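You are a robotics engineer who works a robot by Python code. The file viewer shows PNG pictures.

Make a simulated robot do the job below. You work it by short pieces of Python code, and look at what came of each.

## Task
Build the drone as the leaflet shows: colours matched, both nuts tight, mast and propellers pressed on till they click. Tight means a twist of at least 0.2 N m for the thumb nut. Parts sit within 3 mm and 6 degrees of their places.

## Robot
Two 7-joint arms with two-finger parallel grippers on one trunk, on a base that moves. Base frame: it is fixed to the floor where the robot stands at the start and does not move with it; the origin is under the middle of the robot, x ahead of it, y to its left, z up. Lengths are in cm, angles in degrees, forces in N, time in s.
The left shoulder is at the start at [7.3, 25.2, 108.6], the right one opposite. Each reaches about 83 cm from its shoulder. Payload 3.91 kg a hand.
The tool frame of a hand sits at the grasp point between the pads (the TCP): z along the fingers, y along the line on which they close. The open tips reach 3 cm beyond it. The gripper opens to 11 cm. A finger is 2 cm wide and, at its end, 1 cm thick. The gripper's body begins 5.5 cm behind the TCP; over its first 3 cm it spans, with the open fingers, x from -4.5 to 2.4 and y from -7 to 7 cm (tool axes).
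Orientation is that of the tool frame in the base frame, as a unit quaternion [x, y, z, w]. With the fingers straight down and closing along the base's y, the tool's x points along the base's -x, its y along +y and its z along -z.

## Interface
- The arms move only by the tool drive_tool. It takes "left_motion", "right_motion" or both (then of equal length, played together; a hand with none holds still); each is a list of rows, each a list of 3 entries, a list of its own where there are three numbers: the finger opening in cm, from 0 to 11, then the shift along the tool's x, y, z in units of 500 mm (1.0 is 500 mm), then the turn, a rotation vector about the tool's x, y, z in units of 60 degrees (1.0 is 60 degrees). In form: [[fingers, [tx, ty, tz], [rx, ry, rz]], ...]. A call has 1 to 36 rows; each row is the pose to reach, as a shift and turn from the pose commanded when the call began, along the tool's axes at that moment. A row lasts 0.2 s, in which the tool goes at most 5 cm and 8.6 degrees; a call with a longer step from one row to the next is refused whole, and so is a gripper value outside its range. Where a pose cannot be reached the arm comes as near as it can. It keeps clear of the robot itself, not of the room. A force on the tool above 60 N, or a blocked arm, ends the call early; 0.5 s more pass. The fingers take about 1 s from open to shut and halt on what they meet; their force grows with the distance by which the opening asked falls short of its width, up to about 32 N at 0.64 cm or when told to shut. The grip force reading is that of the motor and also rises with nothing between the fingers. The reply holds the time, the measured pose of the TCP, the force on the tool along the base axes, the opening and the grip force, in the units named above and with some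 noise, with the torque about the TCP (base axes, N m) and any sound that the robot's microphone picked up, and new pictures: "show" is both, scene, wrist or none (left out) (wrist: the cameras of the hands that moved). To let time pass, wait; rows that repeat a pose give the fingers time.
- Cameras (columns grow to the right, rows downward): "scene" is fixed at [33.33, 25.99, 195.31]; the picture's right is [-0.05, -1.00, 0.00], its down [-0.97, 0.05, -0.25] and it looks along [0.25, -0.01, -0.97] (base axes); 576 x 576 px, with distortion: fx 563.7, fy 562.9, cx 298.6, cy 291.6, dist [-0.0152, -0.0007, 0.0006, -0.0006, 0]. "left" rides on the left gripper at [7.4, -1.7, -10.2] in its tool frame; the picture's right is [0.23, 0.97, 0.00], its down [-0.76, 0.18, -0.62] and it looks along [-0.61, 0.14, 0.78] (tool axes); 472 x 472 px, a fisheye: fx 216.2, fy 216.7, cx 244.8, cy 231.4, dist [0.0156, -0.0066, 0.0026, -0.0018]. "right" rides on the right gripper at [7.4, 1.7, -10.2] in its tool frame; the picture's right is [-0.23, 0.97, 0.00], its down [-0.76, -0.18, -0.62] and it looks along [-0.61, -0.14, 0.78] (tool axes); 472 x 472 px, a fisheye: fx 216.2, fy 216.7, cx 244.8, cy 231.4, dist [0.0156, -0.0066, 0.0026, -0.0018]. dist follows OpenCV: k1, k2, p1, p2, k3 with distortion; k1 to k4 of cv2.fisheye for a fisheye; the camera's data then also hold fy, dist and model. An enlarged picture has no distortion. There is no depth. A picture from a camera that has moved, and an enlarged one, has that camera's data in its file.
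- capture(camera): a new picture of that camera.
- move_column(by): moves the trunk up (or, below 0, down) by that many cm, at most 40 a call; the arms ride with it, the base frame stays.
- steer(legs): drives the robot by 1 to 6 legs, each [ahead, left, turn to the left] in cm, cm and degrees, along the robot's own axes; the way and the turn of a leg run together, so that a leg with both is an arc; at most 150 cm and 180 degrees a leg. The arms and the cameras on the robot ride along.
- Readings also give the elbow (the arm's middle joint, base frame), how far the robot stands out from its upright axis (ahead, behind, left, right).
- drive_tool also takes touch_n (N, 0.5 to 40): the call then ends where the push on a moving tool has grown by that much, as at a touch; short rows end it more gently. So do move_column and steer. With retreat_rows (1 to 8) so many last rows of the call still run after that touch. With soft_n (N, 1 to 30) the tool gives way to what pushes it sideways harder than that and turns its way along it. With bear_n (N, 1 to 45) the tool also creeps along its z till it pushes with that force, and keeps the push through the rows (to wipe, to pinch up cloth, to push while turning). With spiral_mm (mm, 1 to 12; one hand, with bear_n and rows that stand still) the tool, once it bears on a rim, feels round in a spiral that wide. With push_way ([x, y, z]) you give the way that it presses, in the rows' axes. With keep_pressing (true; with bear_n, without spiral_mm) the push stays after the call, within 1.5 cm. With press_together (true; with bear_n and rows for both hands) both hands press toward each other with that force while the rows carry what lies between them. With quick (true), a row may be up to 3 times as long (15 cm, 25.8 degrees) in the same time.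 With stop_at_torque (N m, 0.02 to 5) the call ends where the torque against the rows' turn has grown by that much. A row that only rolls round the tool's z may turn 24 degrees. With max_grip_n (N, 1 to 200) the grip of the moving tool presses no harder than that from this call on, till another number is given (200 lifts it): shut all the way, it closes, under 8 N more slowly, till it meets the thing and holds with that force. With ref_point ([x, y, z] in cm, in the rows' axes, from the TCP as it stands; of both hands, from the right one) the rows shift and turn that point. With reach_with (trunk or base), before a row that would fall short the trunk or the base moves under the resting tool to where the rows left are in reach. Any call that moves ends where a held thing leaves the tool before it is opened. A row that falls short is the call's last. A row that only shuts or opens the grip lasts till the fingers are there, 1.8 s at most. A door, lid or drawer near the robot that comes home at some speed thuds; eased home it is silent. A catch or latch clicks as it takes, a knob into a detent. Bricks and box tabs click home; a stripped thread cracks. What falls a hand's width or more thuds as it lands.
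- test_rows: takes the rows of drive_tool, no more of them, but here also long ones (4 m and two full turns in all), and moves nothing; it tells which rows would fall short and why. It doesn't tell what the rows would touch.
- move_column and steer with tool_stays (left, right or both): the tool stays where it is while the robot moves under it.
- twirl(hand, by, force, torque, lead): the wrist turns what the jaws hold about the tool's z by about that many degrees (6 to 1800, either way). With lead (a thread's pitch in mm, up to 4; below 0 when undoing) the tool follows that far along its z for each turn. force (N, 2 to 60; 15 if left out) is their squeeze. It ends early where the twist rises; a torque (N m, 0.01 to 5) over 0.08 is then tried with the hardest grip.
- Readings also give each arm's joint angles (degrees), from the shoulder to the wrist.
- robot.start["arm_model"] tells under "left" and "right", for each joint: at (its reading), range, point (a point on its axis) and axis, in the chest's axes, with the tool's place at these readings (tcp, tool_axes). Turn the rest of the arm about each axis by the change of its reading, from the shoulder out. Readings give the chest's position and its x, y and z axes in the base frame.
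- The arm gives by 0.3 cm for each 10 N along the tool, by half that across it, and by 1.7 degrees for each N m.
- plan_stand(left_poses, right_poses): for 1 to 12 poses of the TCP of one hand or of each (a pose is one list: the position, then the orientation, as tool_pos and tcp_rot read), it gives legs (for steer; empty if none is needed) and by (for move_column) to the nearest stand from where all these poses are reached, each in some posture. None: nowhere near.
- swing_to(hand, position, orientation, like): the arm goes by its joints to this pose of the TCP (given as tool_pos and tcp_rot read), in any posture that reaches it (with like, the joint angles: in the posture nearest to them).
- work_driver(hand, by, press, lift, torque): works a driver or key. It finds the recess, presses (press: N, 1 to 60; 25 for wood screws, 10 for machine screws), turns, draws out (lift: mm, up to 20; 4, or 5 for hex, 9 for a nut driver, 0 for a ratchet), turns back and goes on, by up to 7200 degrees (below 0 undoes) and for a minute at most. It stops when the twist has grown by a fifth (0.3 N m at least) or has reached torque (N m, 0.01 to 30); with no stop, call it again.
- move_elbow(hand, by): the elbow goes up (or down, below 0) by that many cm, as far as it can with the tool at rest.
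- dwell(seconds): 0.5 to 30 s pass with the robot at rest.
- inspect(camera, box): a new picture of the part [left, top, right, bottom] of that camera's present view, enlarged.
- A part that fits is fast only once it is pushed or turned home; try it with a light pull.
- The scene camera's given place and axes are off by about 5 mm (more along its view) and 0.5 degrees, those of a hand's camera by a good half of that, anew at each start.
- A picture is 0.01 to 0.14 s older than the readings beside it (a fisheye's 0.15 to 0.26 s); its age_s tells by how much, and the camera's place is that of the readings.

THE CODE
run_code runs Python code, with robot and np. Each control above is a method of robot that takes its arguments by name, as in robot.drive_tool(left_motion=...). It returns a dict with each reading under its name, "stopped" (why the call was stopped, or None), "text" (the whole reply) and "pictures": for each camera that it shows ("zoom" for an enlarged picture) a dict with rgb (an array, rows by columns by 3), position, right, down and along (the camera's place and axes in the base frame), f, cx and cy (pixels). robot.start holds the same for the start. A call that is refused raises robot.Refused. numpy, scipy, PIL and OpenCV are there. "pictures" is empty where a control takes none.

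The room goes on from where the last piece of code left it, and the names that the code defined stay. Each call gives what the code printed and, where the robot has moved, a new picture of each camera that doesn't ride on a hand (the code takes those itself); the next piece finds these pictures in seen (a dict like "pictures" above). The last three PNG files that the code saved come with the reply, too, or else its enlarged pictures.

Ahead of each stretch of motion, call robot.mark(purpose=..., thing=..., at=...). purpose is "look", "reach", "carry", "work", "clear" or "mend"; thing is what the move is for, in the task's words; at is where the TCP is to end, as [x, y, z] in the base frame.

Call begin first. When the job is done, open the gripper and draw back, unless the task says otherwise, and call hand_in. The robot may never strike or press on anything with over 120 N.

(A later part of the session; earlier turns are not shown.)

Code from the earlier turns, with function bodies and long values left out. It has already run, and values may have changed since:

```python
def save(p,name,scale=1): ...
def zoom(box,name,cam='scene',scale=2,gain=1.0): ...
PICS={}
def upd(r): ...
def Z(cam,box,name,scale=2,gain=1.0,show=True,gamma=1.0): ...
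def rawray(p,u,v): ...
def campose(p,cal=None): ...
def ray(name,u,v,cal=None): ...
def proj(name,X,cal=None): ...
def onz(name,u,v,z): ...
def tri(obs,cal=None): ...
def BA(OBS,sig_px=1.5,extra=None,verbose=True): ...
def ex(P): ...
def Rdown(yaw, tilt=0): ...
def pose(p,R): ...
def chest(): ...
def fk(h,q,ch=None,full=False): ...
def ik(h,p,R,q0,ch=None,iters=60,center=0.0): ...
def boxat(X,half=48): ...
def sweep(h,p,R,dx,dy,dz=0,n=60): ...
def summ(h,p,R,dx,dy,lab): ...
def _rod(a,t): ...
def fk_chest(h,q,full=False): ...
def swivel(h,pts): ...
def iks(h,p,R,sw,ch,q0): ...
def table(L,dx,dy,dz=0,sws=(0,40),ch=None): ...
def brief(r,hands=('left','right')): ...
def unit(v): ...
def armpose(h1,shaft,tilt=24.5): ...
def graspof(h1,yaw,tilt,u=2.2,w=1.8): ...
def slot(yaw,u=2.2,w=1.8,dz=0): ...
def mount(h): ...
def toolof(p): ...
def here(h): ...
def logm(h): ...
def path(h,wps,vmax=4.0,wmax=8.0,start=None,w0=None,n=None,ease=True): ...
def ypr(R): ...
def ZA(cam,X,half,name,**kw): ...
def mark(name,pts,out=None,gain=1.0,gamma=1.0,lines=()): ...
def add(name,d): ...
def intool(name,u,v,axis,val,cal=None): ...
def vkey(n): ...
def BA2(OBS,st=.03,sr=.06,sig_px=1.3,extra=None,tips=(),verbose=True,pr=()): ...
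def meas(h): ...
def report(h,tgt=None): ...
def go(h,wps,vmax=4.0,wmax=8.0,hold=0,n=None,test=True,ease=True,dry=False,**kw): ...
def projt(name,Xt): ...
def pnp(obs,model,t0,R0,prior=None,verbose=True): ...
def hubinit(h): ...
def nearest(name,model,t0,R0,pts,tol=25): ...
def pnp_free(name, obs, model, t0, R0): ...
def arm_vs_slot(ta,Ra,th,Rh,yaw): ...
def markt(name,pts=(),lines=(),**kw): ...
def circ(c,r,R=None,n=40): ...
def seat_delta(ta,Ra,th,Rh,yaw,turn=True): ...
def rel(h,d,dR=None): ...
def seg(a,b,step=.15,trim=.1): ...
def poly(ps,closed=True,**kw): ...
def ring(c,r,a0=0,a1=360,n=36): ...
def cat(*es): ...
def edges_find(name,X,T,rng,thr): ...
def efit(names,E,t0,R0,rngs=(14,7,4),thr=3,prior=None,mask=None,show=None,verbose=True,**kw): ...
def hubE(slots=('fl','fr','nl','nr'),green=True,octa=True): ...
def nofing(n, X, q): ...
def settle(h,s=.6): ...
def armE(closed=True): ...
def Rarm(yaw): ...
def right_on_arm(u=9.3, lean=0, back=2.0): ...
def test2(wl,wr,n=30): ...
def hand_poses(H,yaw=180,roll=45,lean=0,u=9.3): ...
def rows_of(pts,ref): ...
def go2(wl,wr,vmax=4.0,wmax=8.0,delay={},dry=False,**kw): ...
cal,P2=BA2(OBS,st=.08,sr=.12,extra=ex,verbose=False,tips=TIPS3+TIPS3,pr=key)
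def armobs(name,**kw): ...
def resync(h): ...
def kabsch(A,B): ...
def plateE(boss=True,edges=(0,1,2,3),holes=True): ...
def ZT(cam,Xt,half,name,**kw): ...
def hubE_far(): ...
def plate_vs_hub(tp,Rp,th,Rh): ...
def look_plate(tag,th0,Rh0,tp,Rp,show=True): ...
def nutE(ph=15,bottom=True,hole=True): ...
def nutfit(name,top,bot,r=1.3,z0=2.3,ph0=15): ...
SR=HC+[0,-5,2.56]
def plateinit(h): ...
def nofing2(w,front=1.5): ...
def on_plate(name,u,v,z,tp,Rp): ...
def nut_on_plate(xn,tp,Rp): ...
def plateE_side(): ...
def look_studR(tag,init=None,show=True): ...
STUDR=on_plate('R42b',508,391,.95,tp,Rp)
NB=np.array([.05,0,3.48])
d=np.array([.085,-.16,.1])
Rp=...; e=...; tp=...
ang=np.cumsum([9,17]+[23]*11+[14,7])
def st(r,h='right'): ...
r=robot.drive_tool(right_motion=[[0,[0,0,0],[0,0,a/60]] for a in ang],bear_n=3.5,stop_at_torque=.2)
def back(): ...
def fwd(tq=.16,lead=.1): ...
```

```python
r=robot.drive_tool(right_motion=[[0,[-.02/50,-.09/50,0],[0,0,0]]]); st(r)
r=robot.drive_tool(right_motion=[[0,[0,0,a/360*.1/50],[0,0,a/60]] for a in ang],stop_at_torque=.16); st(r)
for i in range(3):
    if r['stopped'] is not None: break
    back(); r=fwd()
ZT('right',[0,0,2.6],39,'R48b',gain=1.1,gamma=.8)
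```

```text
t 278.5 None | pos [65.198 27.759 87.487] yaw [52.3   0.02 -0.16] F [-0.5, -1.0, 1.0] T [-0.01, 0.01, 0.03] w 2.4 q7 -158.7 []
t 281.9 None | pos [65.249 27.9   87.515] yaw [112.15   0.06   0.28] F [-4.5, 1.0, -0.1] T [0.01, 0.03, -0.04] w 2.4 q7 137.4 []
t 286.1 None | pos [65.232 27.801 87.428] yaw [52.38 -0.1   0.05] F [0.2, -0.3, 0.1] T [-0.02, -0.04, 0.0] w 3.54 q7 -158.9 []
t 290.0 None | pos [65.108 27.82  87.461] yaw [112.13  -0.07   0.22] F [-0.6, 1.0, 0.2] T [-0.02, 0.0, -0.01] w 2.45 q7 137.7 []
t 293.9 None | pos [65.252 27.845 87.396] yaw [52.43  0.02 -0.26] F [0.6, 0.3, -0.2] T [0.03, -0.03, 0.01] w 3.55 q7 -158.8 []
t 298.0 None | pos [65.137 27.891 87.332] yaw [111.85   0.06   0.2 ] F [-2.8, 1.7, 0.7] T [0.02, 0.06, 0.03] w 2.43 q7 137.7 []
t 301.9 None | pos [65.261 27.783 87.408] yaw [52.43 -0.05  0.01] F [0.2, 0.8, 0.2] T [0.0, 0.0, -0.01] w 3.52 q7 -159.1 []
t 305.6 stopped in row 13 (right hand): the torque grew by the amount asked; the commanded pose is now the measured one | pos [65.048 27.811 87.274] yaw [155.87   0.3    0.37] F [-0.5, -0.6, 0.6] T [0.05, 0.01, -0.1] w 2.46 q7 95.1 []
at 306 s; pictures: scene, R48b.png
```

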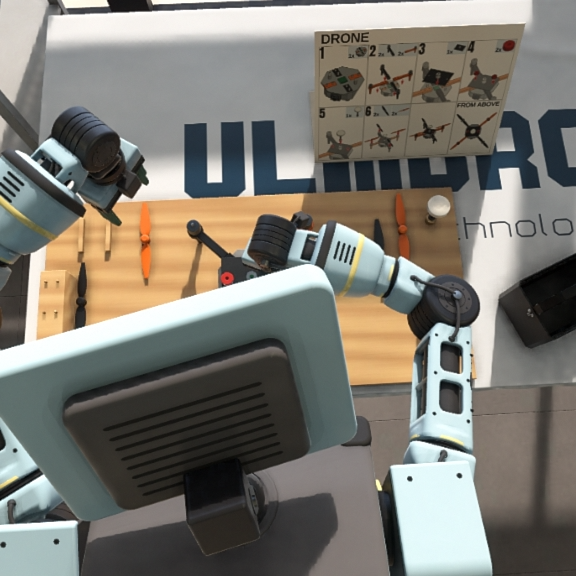

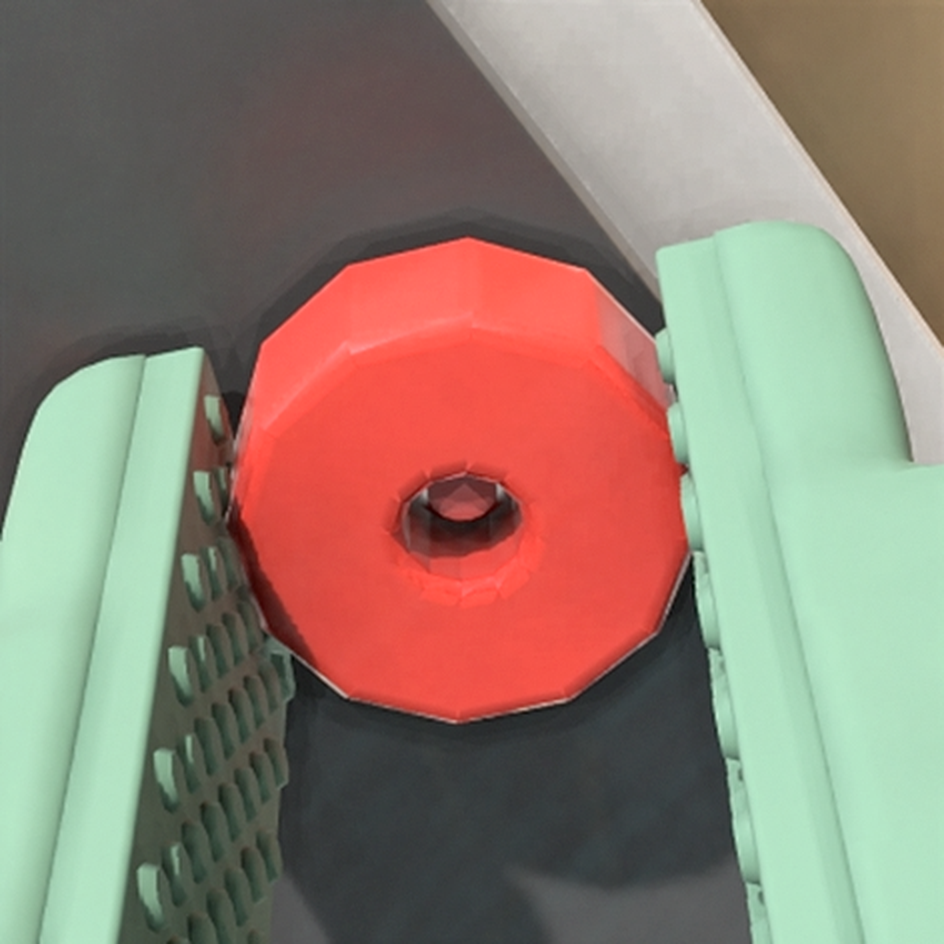

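```python
r=robot.drive_tool(right_motion=[[0,[0,0,0],[0,0,a/60]] for a in(3,6,9,12,15,18,18,18)]); st(r)
ZT('right',[0,0,2.6],39,'R49b',gain=1.0,gamma=1)
```

```text
t 307.3 None | pos [65.088 27.885 87.312] yaw [138.82   0.32   0.57] F [0.7, 0.4, 0.7] T [-0.09, 0.06, 0.22] w 2.46 q7 111.6 []
at 307 s; pictures: scene, R49b.png
```

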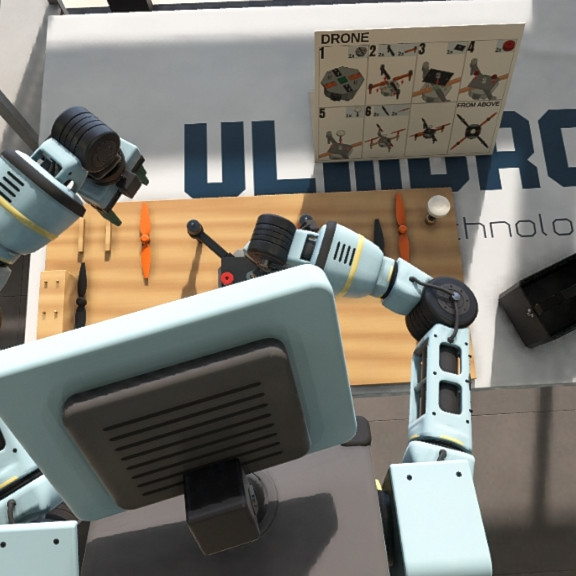

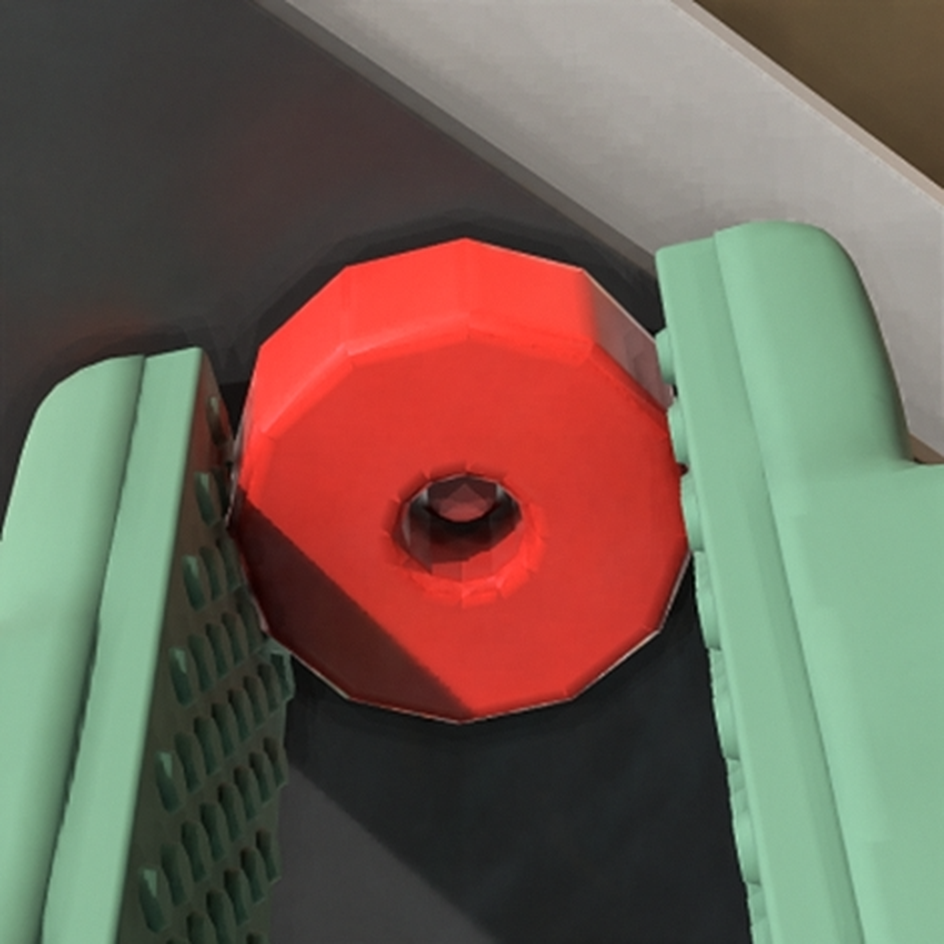

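```python
r=robot.drive_tool(right_motion=[[0,[0,0,0],[0,0,a/60]] for a in(3,6,9,12,15,18,21,24,24,24)]); st(r)
ZT('right',[0,0,2.6],39,'R50b',gain=1.0,gamma=1)
```

```text
t 309.4 None | pos [65.082 27.847 87.263] yaw [114.87   0.17   0.47] F [0.5, -0.7, -0.6] T [-0.02, 0.13, 0.2] w 2.46 q7 134.8 []
at 309 s; pictures: scene, R50b.png
```

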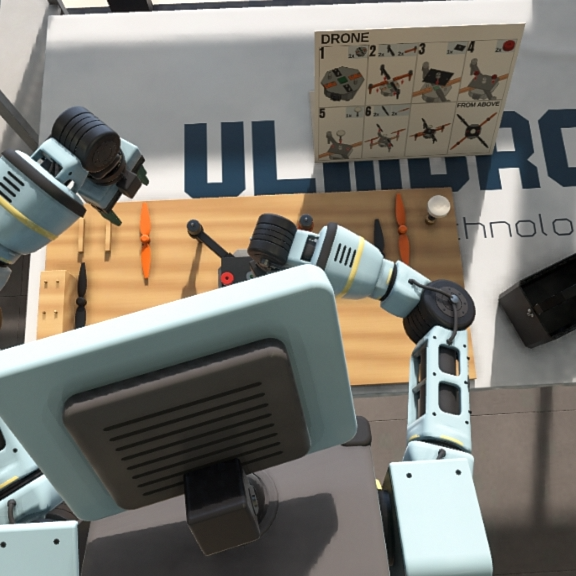

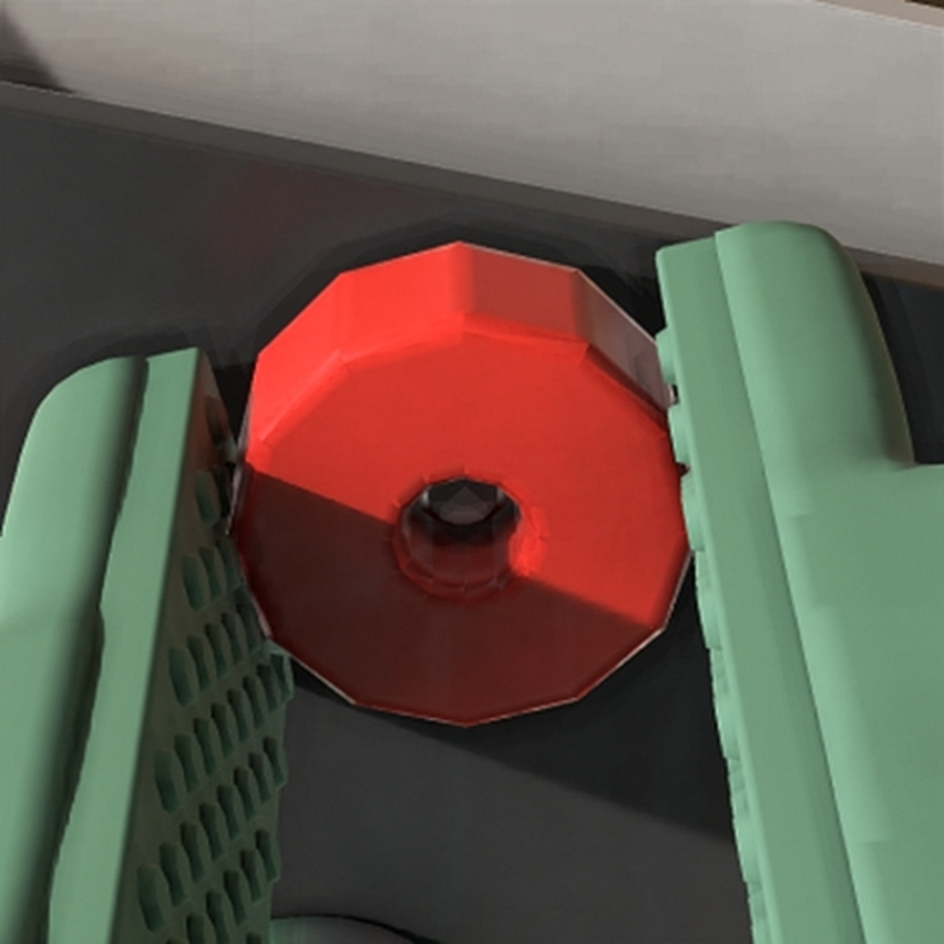

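```python
r=robot.drive_tool(right_motion=[[3.5,[0,0,0],[0,0,0]]]+[[3.5,[0,0,0],[0,0,-a/60]] for a in(10,30,52,74,96,112,121.5)]+[[0,[0,0,0],[0,0,-121.5/60]]]); st(r)
ZT('right',[0,0,2.6],39,'R51b',gain=1.0,gamma=1)
r=robot.drive_tool(right_motion=[[0,[0,0,0],[0,0,a/60]] for a in np.arange(4,61,4)],stop_at_torque=.3); st(r)
ZT('right',[0,0,2.6],39,'R52b',gain=1.0,gamma=1)
```

```text
t 312.2 None | pos [65.142 27.769 87.274] yaw [-124.3     0.79   -0.2 ] F [2.1, -1.8, 0.8] T [-0.07, -0.09, 0.03] w 2.46 q7 16.4 []
t 313.1 stopped in row 3 (right hand): the torque grew by the amount asked; the commanded pose is now the measured one | pos [65.088 27.799 87.242] yaw [-126.75    0.71    0.05] F [-0.4, -0.2, 0.3] T [0.02, 0.01, -0.18] w 2.46 q7 18.7 []
at 313 s; pictures: scene, R51b.png, R52b.png
```

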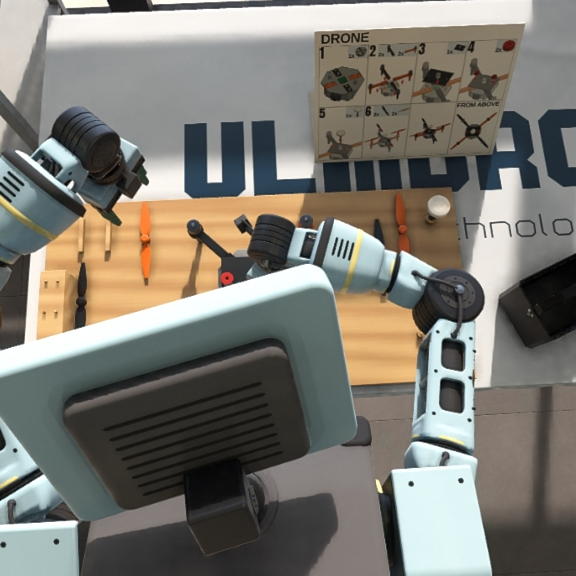

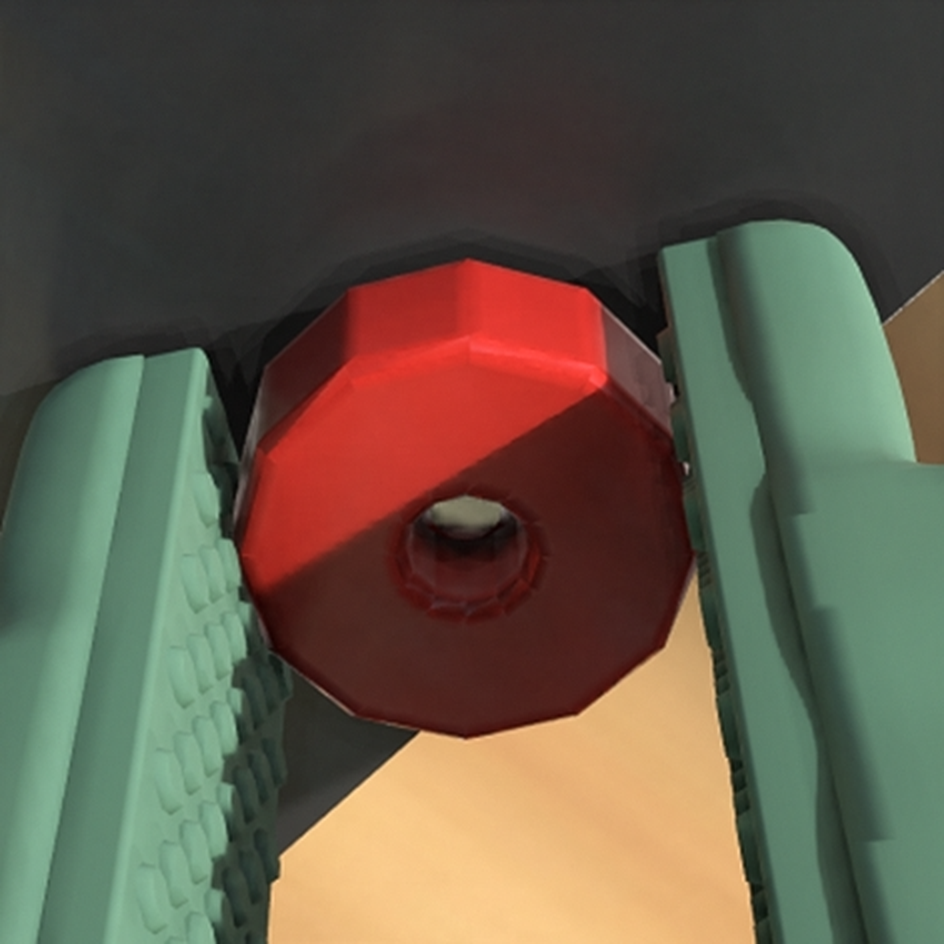

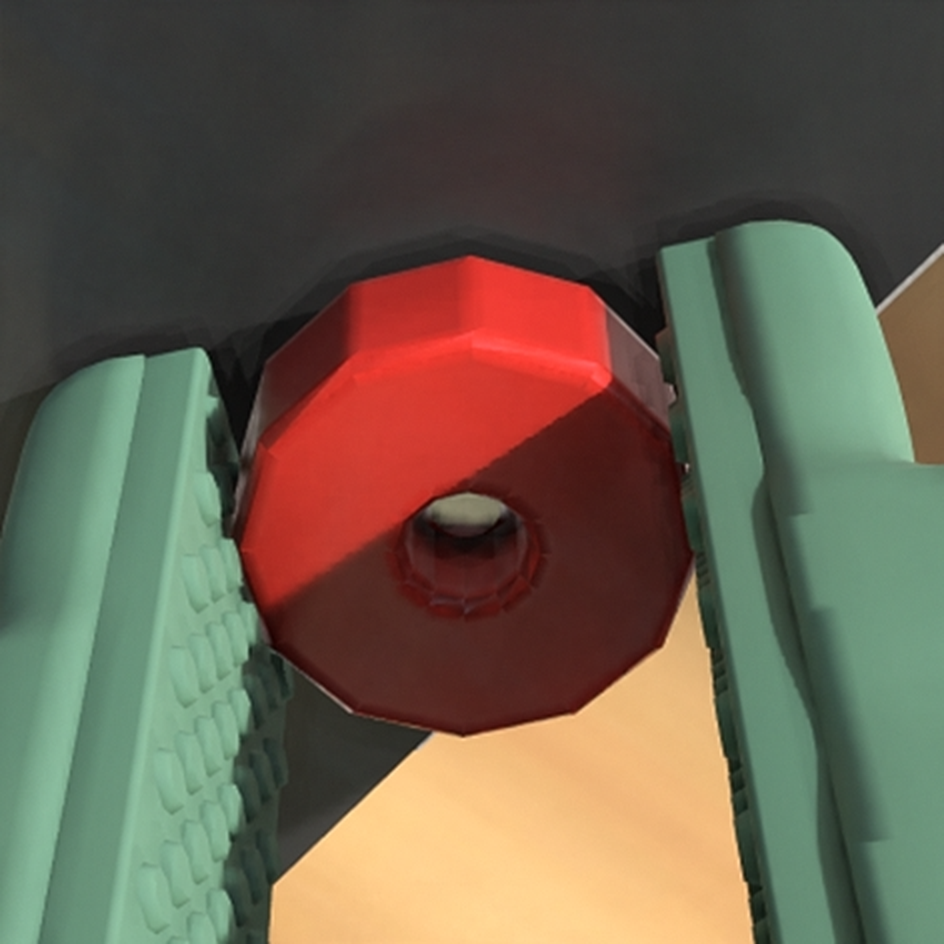

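```python
r=robot.drive_tool(right_motion=[[0,[0,0,0],[0,0,a/60]] for a in list(np.arange(3,31,3))+[30,30]]); st(r)
ZT('right',[0,0,2.6],39,'R53b',gain=1.0,gamma=1)
```

```text
t 315.6 None | pos [65.075 27.706 87.268] yaw [-156.22    0.61    0.12] F [0.9, -0.4, 0.3] T [-0.07, -0.01, 0.15] w 2.48 q7 47.8 []
at 316 s; pictures: scene, R53b.png
```

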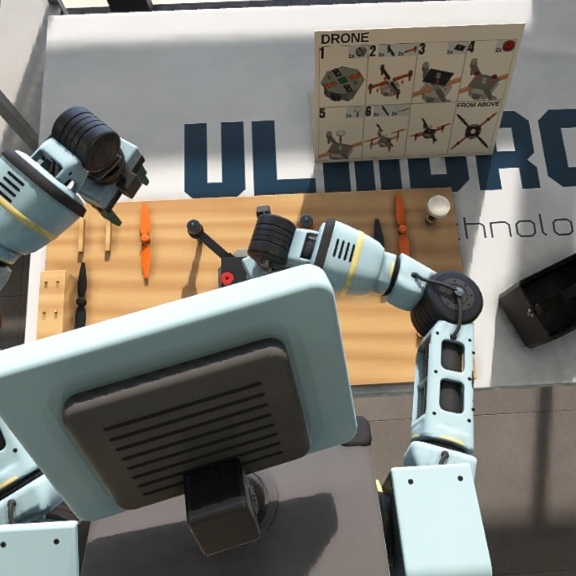

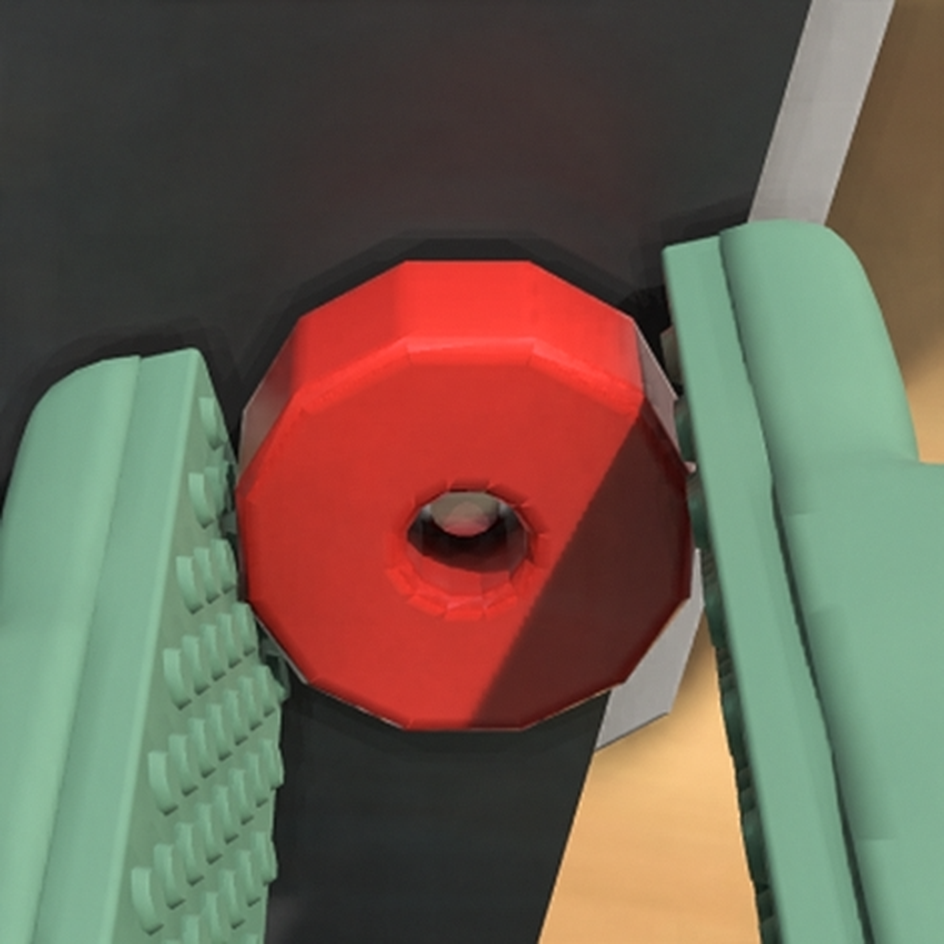

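```python
r=robot.drive_tool(right_motion=[[3.4,[0,0,0],[0,0,0]],[3.4,[0,0,0],[0,0,-9/60]],[3.4,[0,0,0],[0,0,-17.5/60]],[0,[0,0,0],[0,0,-17.5/60]]]); st(r)
ZT('right',[0,0,2.6],39,'R54b',gain=1.0,gamma=1)
r=robot.drive_tool(right_motion=[[0,[0,0,0],[0,0,a/60]] for a in np.arange(1,11,1)]); st(r)
for i in range(3): st(robot.dwell(seconds=.5))
ZT('right',[0,0,2.6],39,'R55b',gain=1.0,gamma=1)
```

```text
t 317.4 None | pos [65.096 27.725 87.274] yaw [-138.95    0.64    0.21] F [1.1, 0.7, 0.0] T [0.05, 0.04, 0.0] w 2.42 q7 30.9 []
t 319.7 None | pos [65.069 27.741 87.344] yaw [-148.45    0.8     0.03] F [0.6, 0.7, 0.9] T [0.03, -0.02, 0.29] w 2.49 q7 40.2 []
t 320.2 None | pos [65.071 27.74  87.344] yaw [-148.6     0.8     0.04] F [0.7, -0.4, 0.9] T [0.16, 0.03, 0.18] w 2.48 q7 40.3 []
t 320.7 None | pos [65.114 27.696 87.291] yaw [-148.66    0.73    0.06] F [0.3, 0.1, 0.0] T [0.07, 0.0, 0.13] w 2.48 q7 40.4 []
t 321.2 None | pos [65.114 27.699 87.296] yaw [-148.67    0.72    0.06] F [1.0, -0.1, 0.3] T [0.0, -0.04, 0.08] w 2.48 q7 40.4 []
at 321 s; pictures: scene, R54b.png, R55b.png
```

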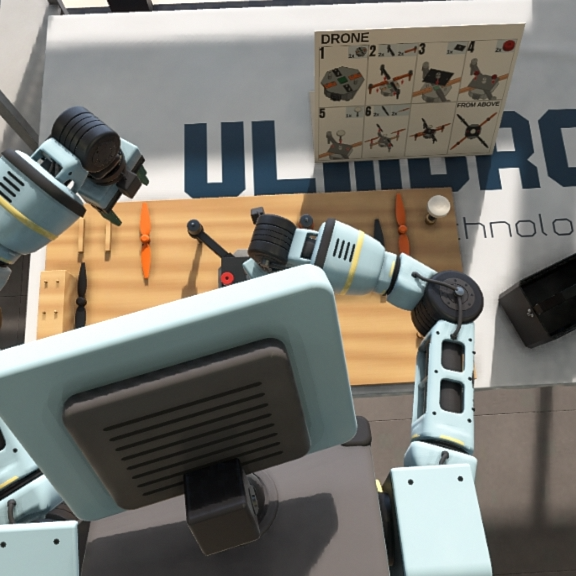

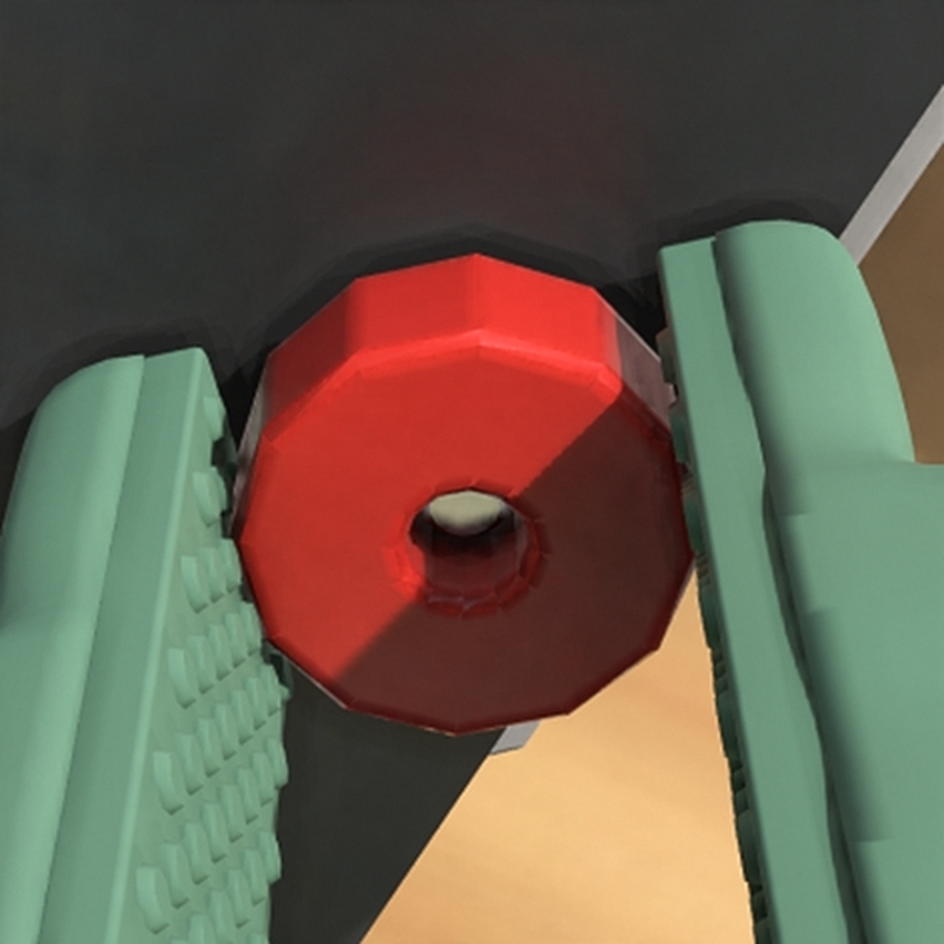

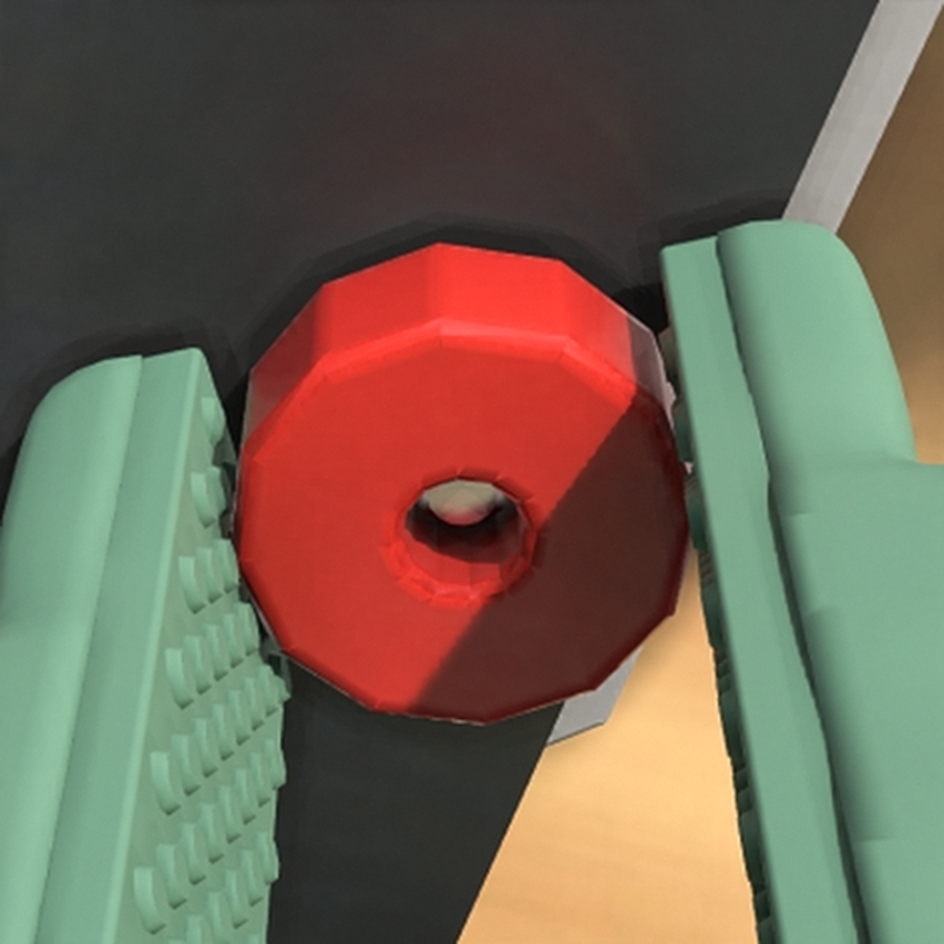

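```python
print(list(PICS.keys())[-30:])
print(P2)
r=robot.capture(camera='scene')
print(r['text'])
PICS['sc']=r['pictures']['scene']
save(PICS['sc'],'sc.png',2)
save(PICS['S_mast'],'sm.png',2)
```

```text
['L34', 'R35b', 'R35a', 'L35', 'R36b', 'R37b', 'R38b', 'R38a', 'L38', 'R39b', 'R39a', 'R40', 'L40', 'R41', 'R42a', 'R42b', 'R43', 'R44', 'R45', 'R46', 'R46b', 'R47b', 'R48b', 'R49b', 'R50b', 'R51b', 'R52b', 'R53b', 'R54b', 'R55b']
{'A_blkL_h1': array([48.821, 55.428, 77.927]), 'A_blkL_h2': array([51.   , 55.325, 78.912]), 'A_orL_h1': array([46.787, 61.838, 77.943]), 'A_orL_h2': array([48.96 , 61.845, 78.921]), 'rack_c': array([45.265, 71.542, 82.097]), 'rack_c2': array([45.255, 76.66 , 82.108]), 'rack_b': array([45.354, 71.618, 76.225]), 'boardNR': array([ 43.536, -13.206,  76.228]), 'nut1': array([59.33 ,  3.502, 77.669]), 'peg4': array([47.406, -2.291, 78.061]), 'peg3': array([53.385, -2.299, 78.058]), 'peg2': array([59.416, -2.323, 78.061]), 'orR_shaft': array([ 58.334, -12.318,  78.019]), 'green_n': array([63.309, 32.583, 82.839]), 'green_l': array([65.216, 34.56 , 82.814]), 'green_f': array([67.165, 32.636, 82.838]), 'green_r': array([65.203, 30.681, 82.812]), 'oct_nl': array([58.093, 35.594, 82.259]), 'oct_l': array([62.266, 39.798, 82.275]), 'oct_nr': array([58.115, 29.615, 82.25 ]), 'plate_h': array([79.198, 62.631, 77.88 ]), 'plate_boss': array([79.174, 67.621, 80.048]), 'plate_c': array([84.114, 61.376, 77.868]), 'plate_c2': array([74.19 , 61.339, 77.869]), 'blkL_foot': array([63.563, 54.58 , 76.348]), 'studL': array([65.209, 37.611, 84.945]), 'orL_c1': array([45.709, 62.999, 77.435]), 'orL_c2': array([45.734, 60.663, 77.426]), 'orL_c3': array([50.195, 63.045, 79.488]), 'orL_c4': array([50.214, 60.688, 79.479]), 'orL_b4': array([50.722, 60.643, 78.467]), 'blkL_c1':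 array([47.804, 56.635, 77.415]), 'blkL_c2': array([47.714, 54.293, 77.419]), 'blkL_shaft': array([59.134, 54.915, 85.938]), 'orL_shaft': array([57.101, 61.85 , 85.922]), 'blkR_h1': array([58.301,  9.713, 77.965]), 'blkR_h2': array([60.449,  9.729, 78.991]), 'blkR_shaft': array([68.548,  9.814, 86.015]), 'nut2': array([54.801,  7.566, 77.696]), 'orR_h1': array([47.155, -4.954, 77.481]), 'orR_h2': array([49.482, -5.532, 77.57 ]), 'orR_c1': array([45.962, -4.706, 78.673]), 'orR_c2': array([45.671, -6.032, 78.485]), 'orR_c3': array([50.741, -5.885, 78.915]), 'orR_c4': array([50.428, -7.195, 78.815]), 'orR_c5': array([46.035, -4.633, 76.429]), 'pbr_top': array([71.125,  4.77 , 77.889]), 'por_top': array([77.111, -0.729, 77.551]), 'pol_top': array([77.367, 56.396, 77.987]), 'pin_fl2': array([69.603, 37.018, 83.482]), 'pin_fl1': array([67.914, 35.302, 83.484]), 'pin_fr2': array([69.598, 28.261, 83.557]), 'pin_fr1': array([67.955, 29.961, 83.453]), 'pin_nl1': array([62.583, 35.291, 83.377]), 'pin_nl2': array([60.864, 37.001, 83.429]), 'pin_nr1': array([62.548, 29.931, 83.509]), 'pin_nr2': array([60.846, 28.232, 83.558]), 'studR': array([65.209, 27.634, 85.038]), 'oct_rn': array([62.284, 25.436, 82.335]), 'oct_rf': array([68.198, 25.465, 82.496]), 'oct_fr': array([72.398, 29.65 , 82.408]), 'oct_fl': array([72.344, 35.62 , 82.476]), 'oct_lf': array([68.232, 39.813, 82.328]), 'm_nr_a': array([64.112, 29.949, 82.352]), 'm_nr_b': array([62.56 , 31.474, 82.375]), 'm_nr_c': array([59.501, 28.364, 82.308]), 'm_nr_d': array([61.032, 26.849, 82.312]), 'm_nl_a': array([64.068, 35.304, 82.407]), 'm_nl_b': array([62.547, 33.762, 82.348]), 'm_nl_c': array([59.496, 36.862, 82.279]), 'm_nl_d': array([61.024, 38.384, 82.345]), 'm_fl_a': array([66.402, 35.326, 82.351]), 'm_fl_b': array([67.925,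 33.794, 82.352]), 'm_fl_c': array([70.992, 36.856, 82.399]), 'm_fl_d': array([69.402, 38.384, 82.485]), 'm_fr_a': array([66.316, 29.945, 82.526]), 'm_fr_b': array([67.881, 31.484, 82.445]), 'm_fr_d': array([69.434, 26.884, 82.448]), 'plate_h2': array([79.126, 72.579, 77.982]), 'plate_c3': array([84.069, 73.903, 77.922]), 'pbl_top': array([64.115, 70.077, 77.74 ]), 'blkL_c3': array([52.265, 56.442, 79.496]), 'blkL_c4': array([52.217, 54.087, 79.467]), 'blkL_b1': array([48.363, 56.62 , 76.189]), 'blkL_b2': array([48.248, 54.28 , 76.225])}
taken
at 321 s; pictures: sc.png, sm.png
```

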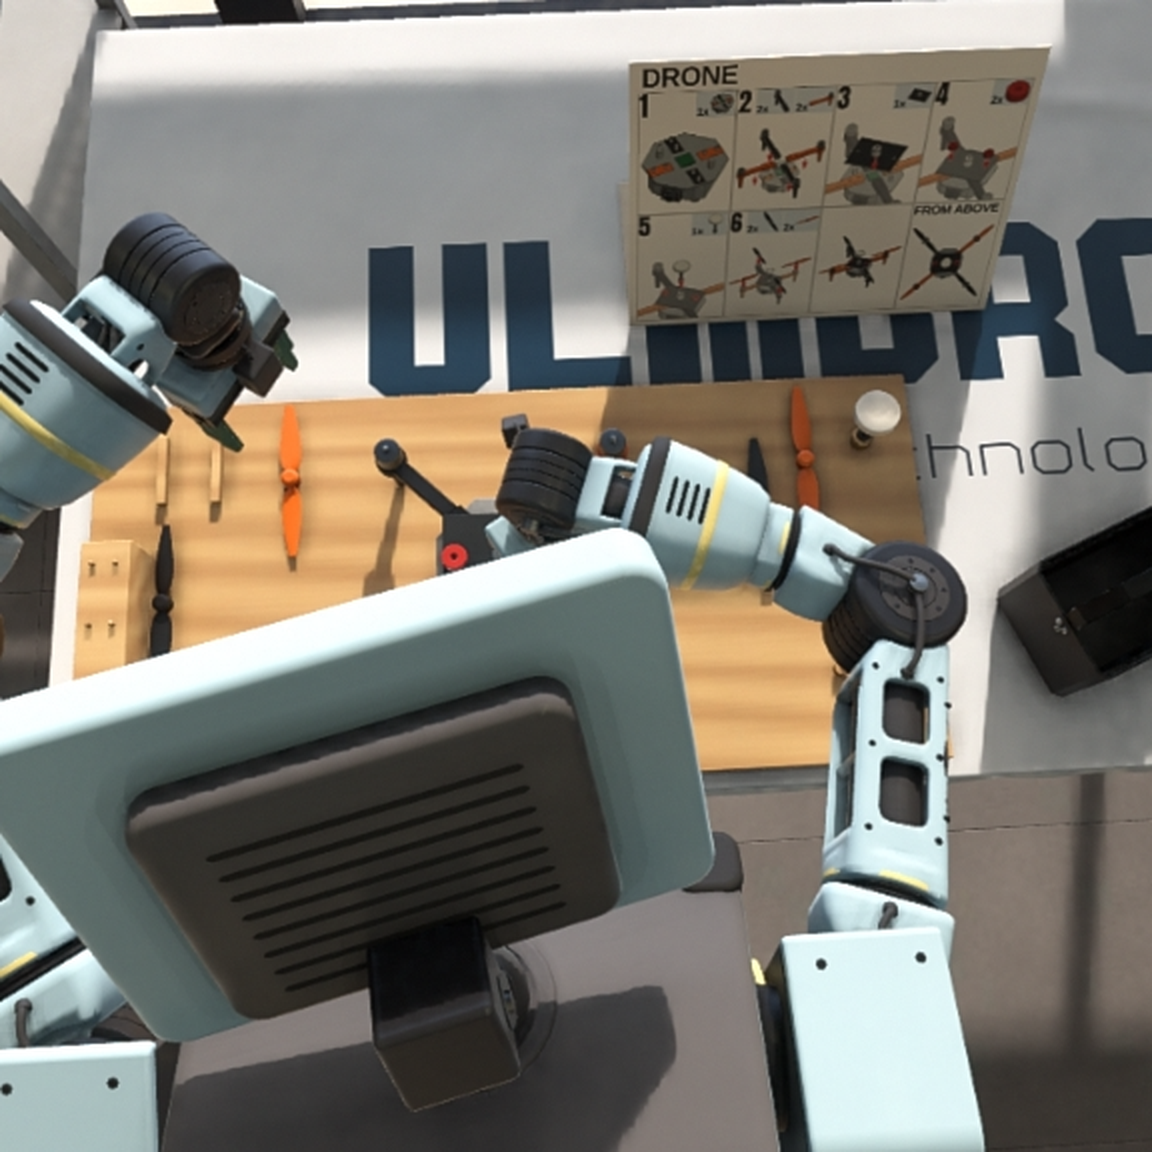

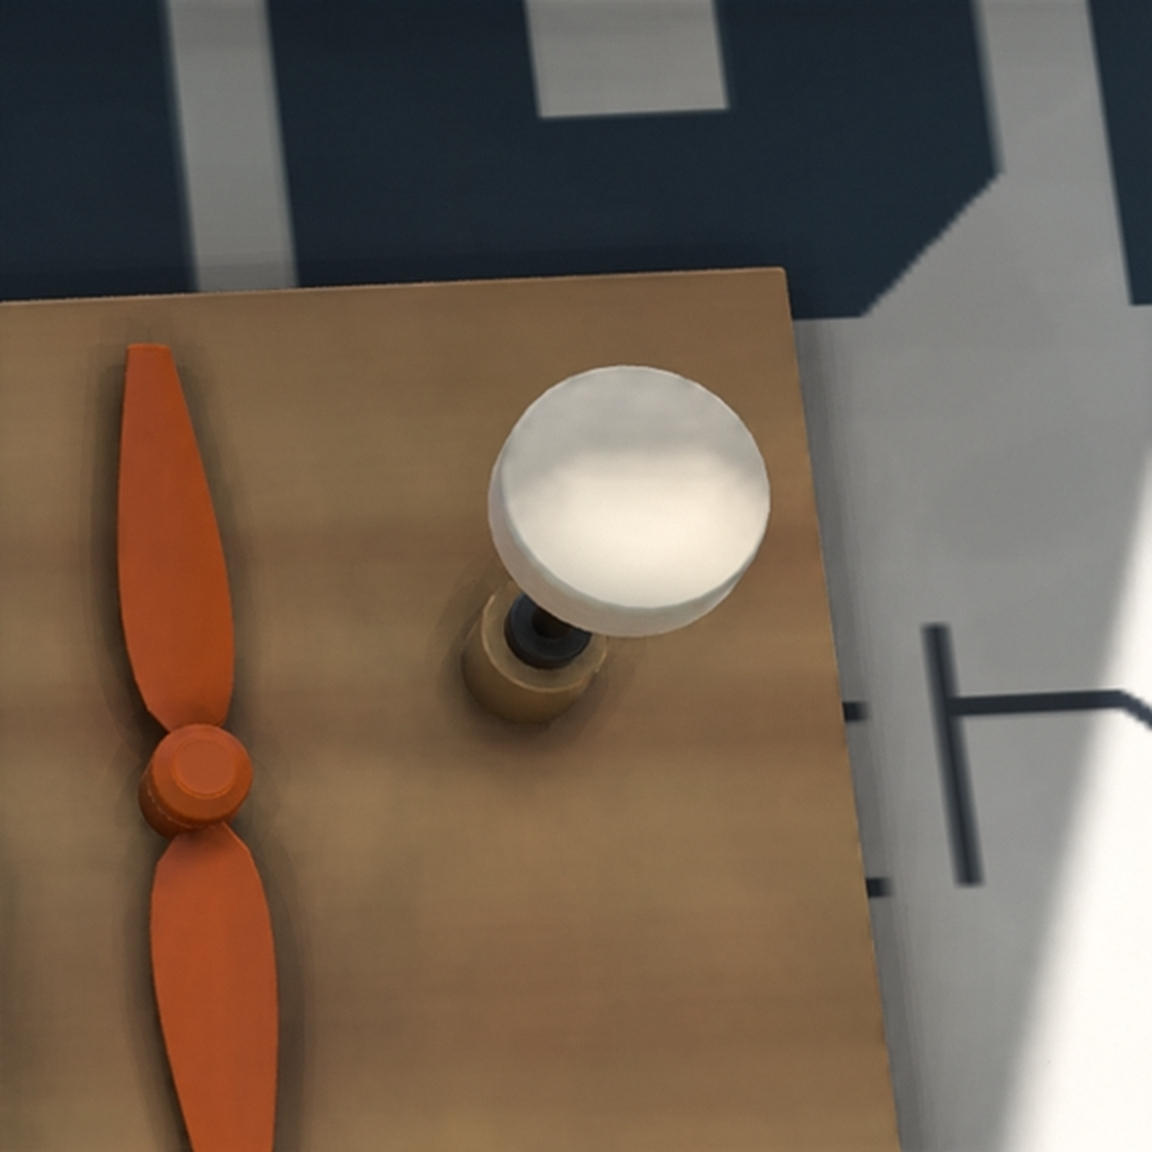

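```python
b=onz('S_mast',528,661,76.27); print('base',b)
for z in [77.5,78,78.5,79]:
    print(z,'holder top',onz('S_mast',545,632,z).round(2),'collar',onz('S_mast',548,625,z).round(2))
for z in [83,84,85,86,87,88]:
    c=onz('S_mast',635,487,z); e=onz('S_mast',769,490,z); e2=onz('S_mast',500,485,z)
    print(z,'disc',c.round(2),'dia',np.linalg.norm(e-e2).round(2))
print(np.linalg.norm(onz('S_mast',481,632,78)-onz('S_mast',608,632,78)), np.linalg.norm(onz('S_mast',511,622,78.3)-onz('S_mast',590,625,78.3)))
Z('scene',[315,103,365,165],'lf5',gain=1.3)
Z('scene',[340,100,372,122],'lf5b',gain=1.3)
Z('scene',[365,100,415,160],'lf6',gain=1.3)
```

```text
base [79.27  -7.052 76.27 ]
77.5 holder top [79.36 -7.09 77.5 ] collar [79.49 -7.16 77.5 ]
78 holder top [79.16 -6.95 78.  ] collar [79.3  -7.02 78.  ]
78.5 holder top [78.97 -6.81 78.5 ] collar [79.1  -6.88 78.5 ]
79 holder top [78.77 -6.66 79.  ] collar [78.91 -6.73 79.  ]
83 disc [79.9  -7.45 83.  ] dia 4.82
84 disc [79.48 -7.15 84.  ] dia 4.78
85 disc [79.07 -6.85 85.  ] dia 4.74
86 disc [78.65 -6.55 86.  ] dia 4.69
87 disc [78.24 -6.25 87.  ] dia 4.65
88 disc [77.82 -5.95 88.  ] dia 4.61
2.3675021889275825 1.4668803891548428
at 321 s; pictures: lf5.png, lf5b.png, lf6.png
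```

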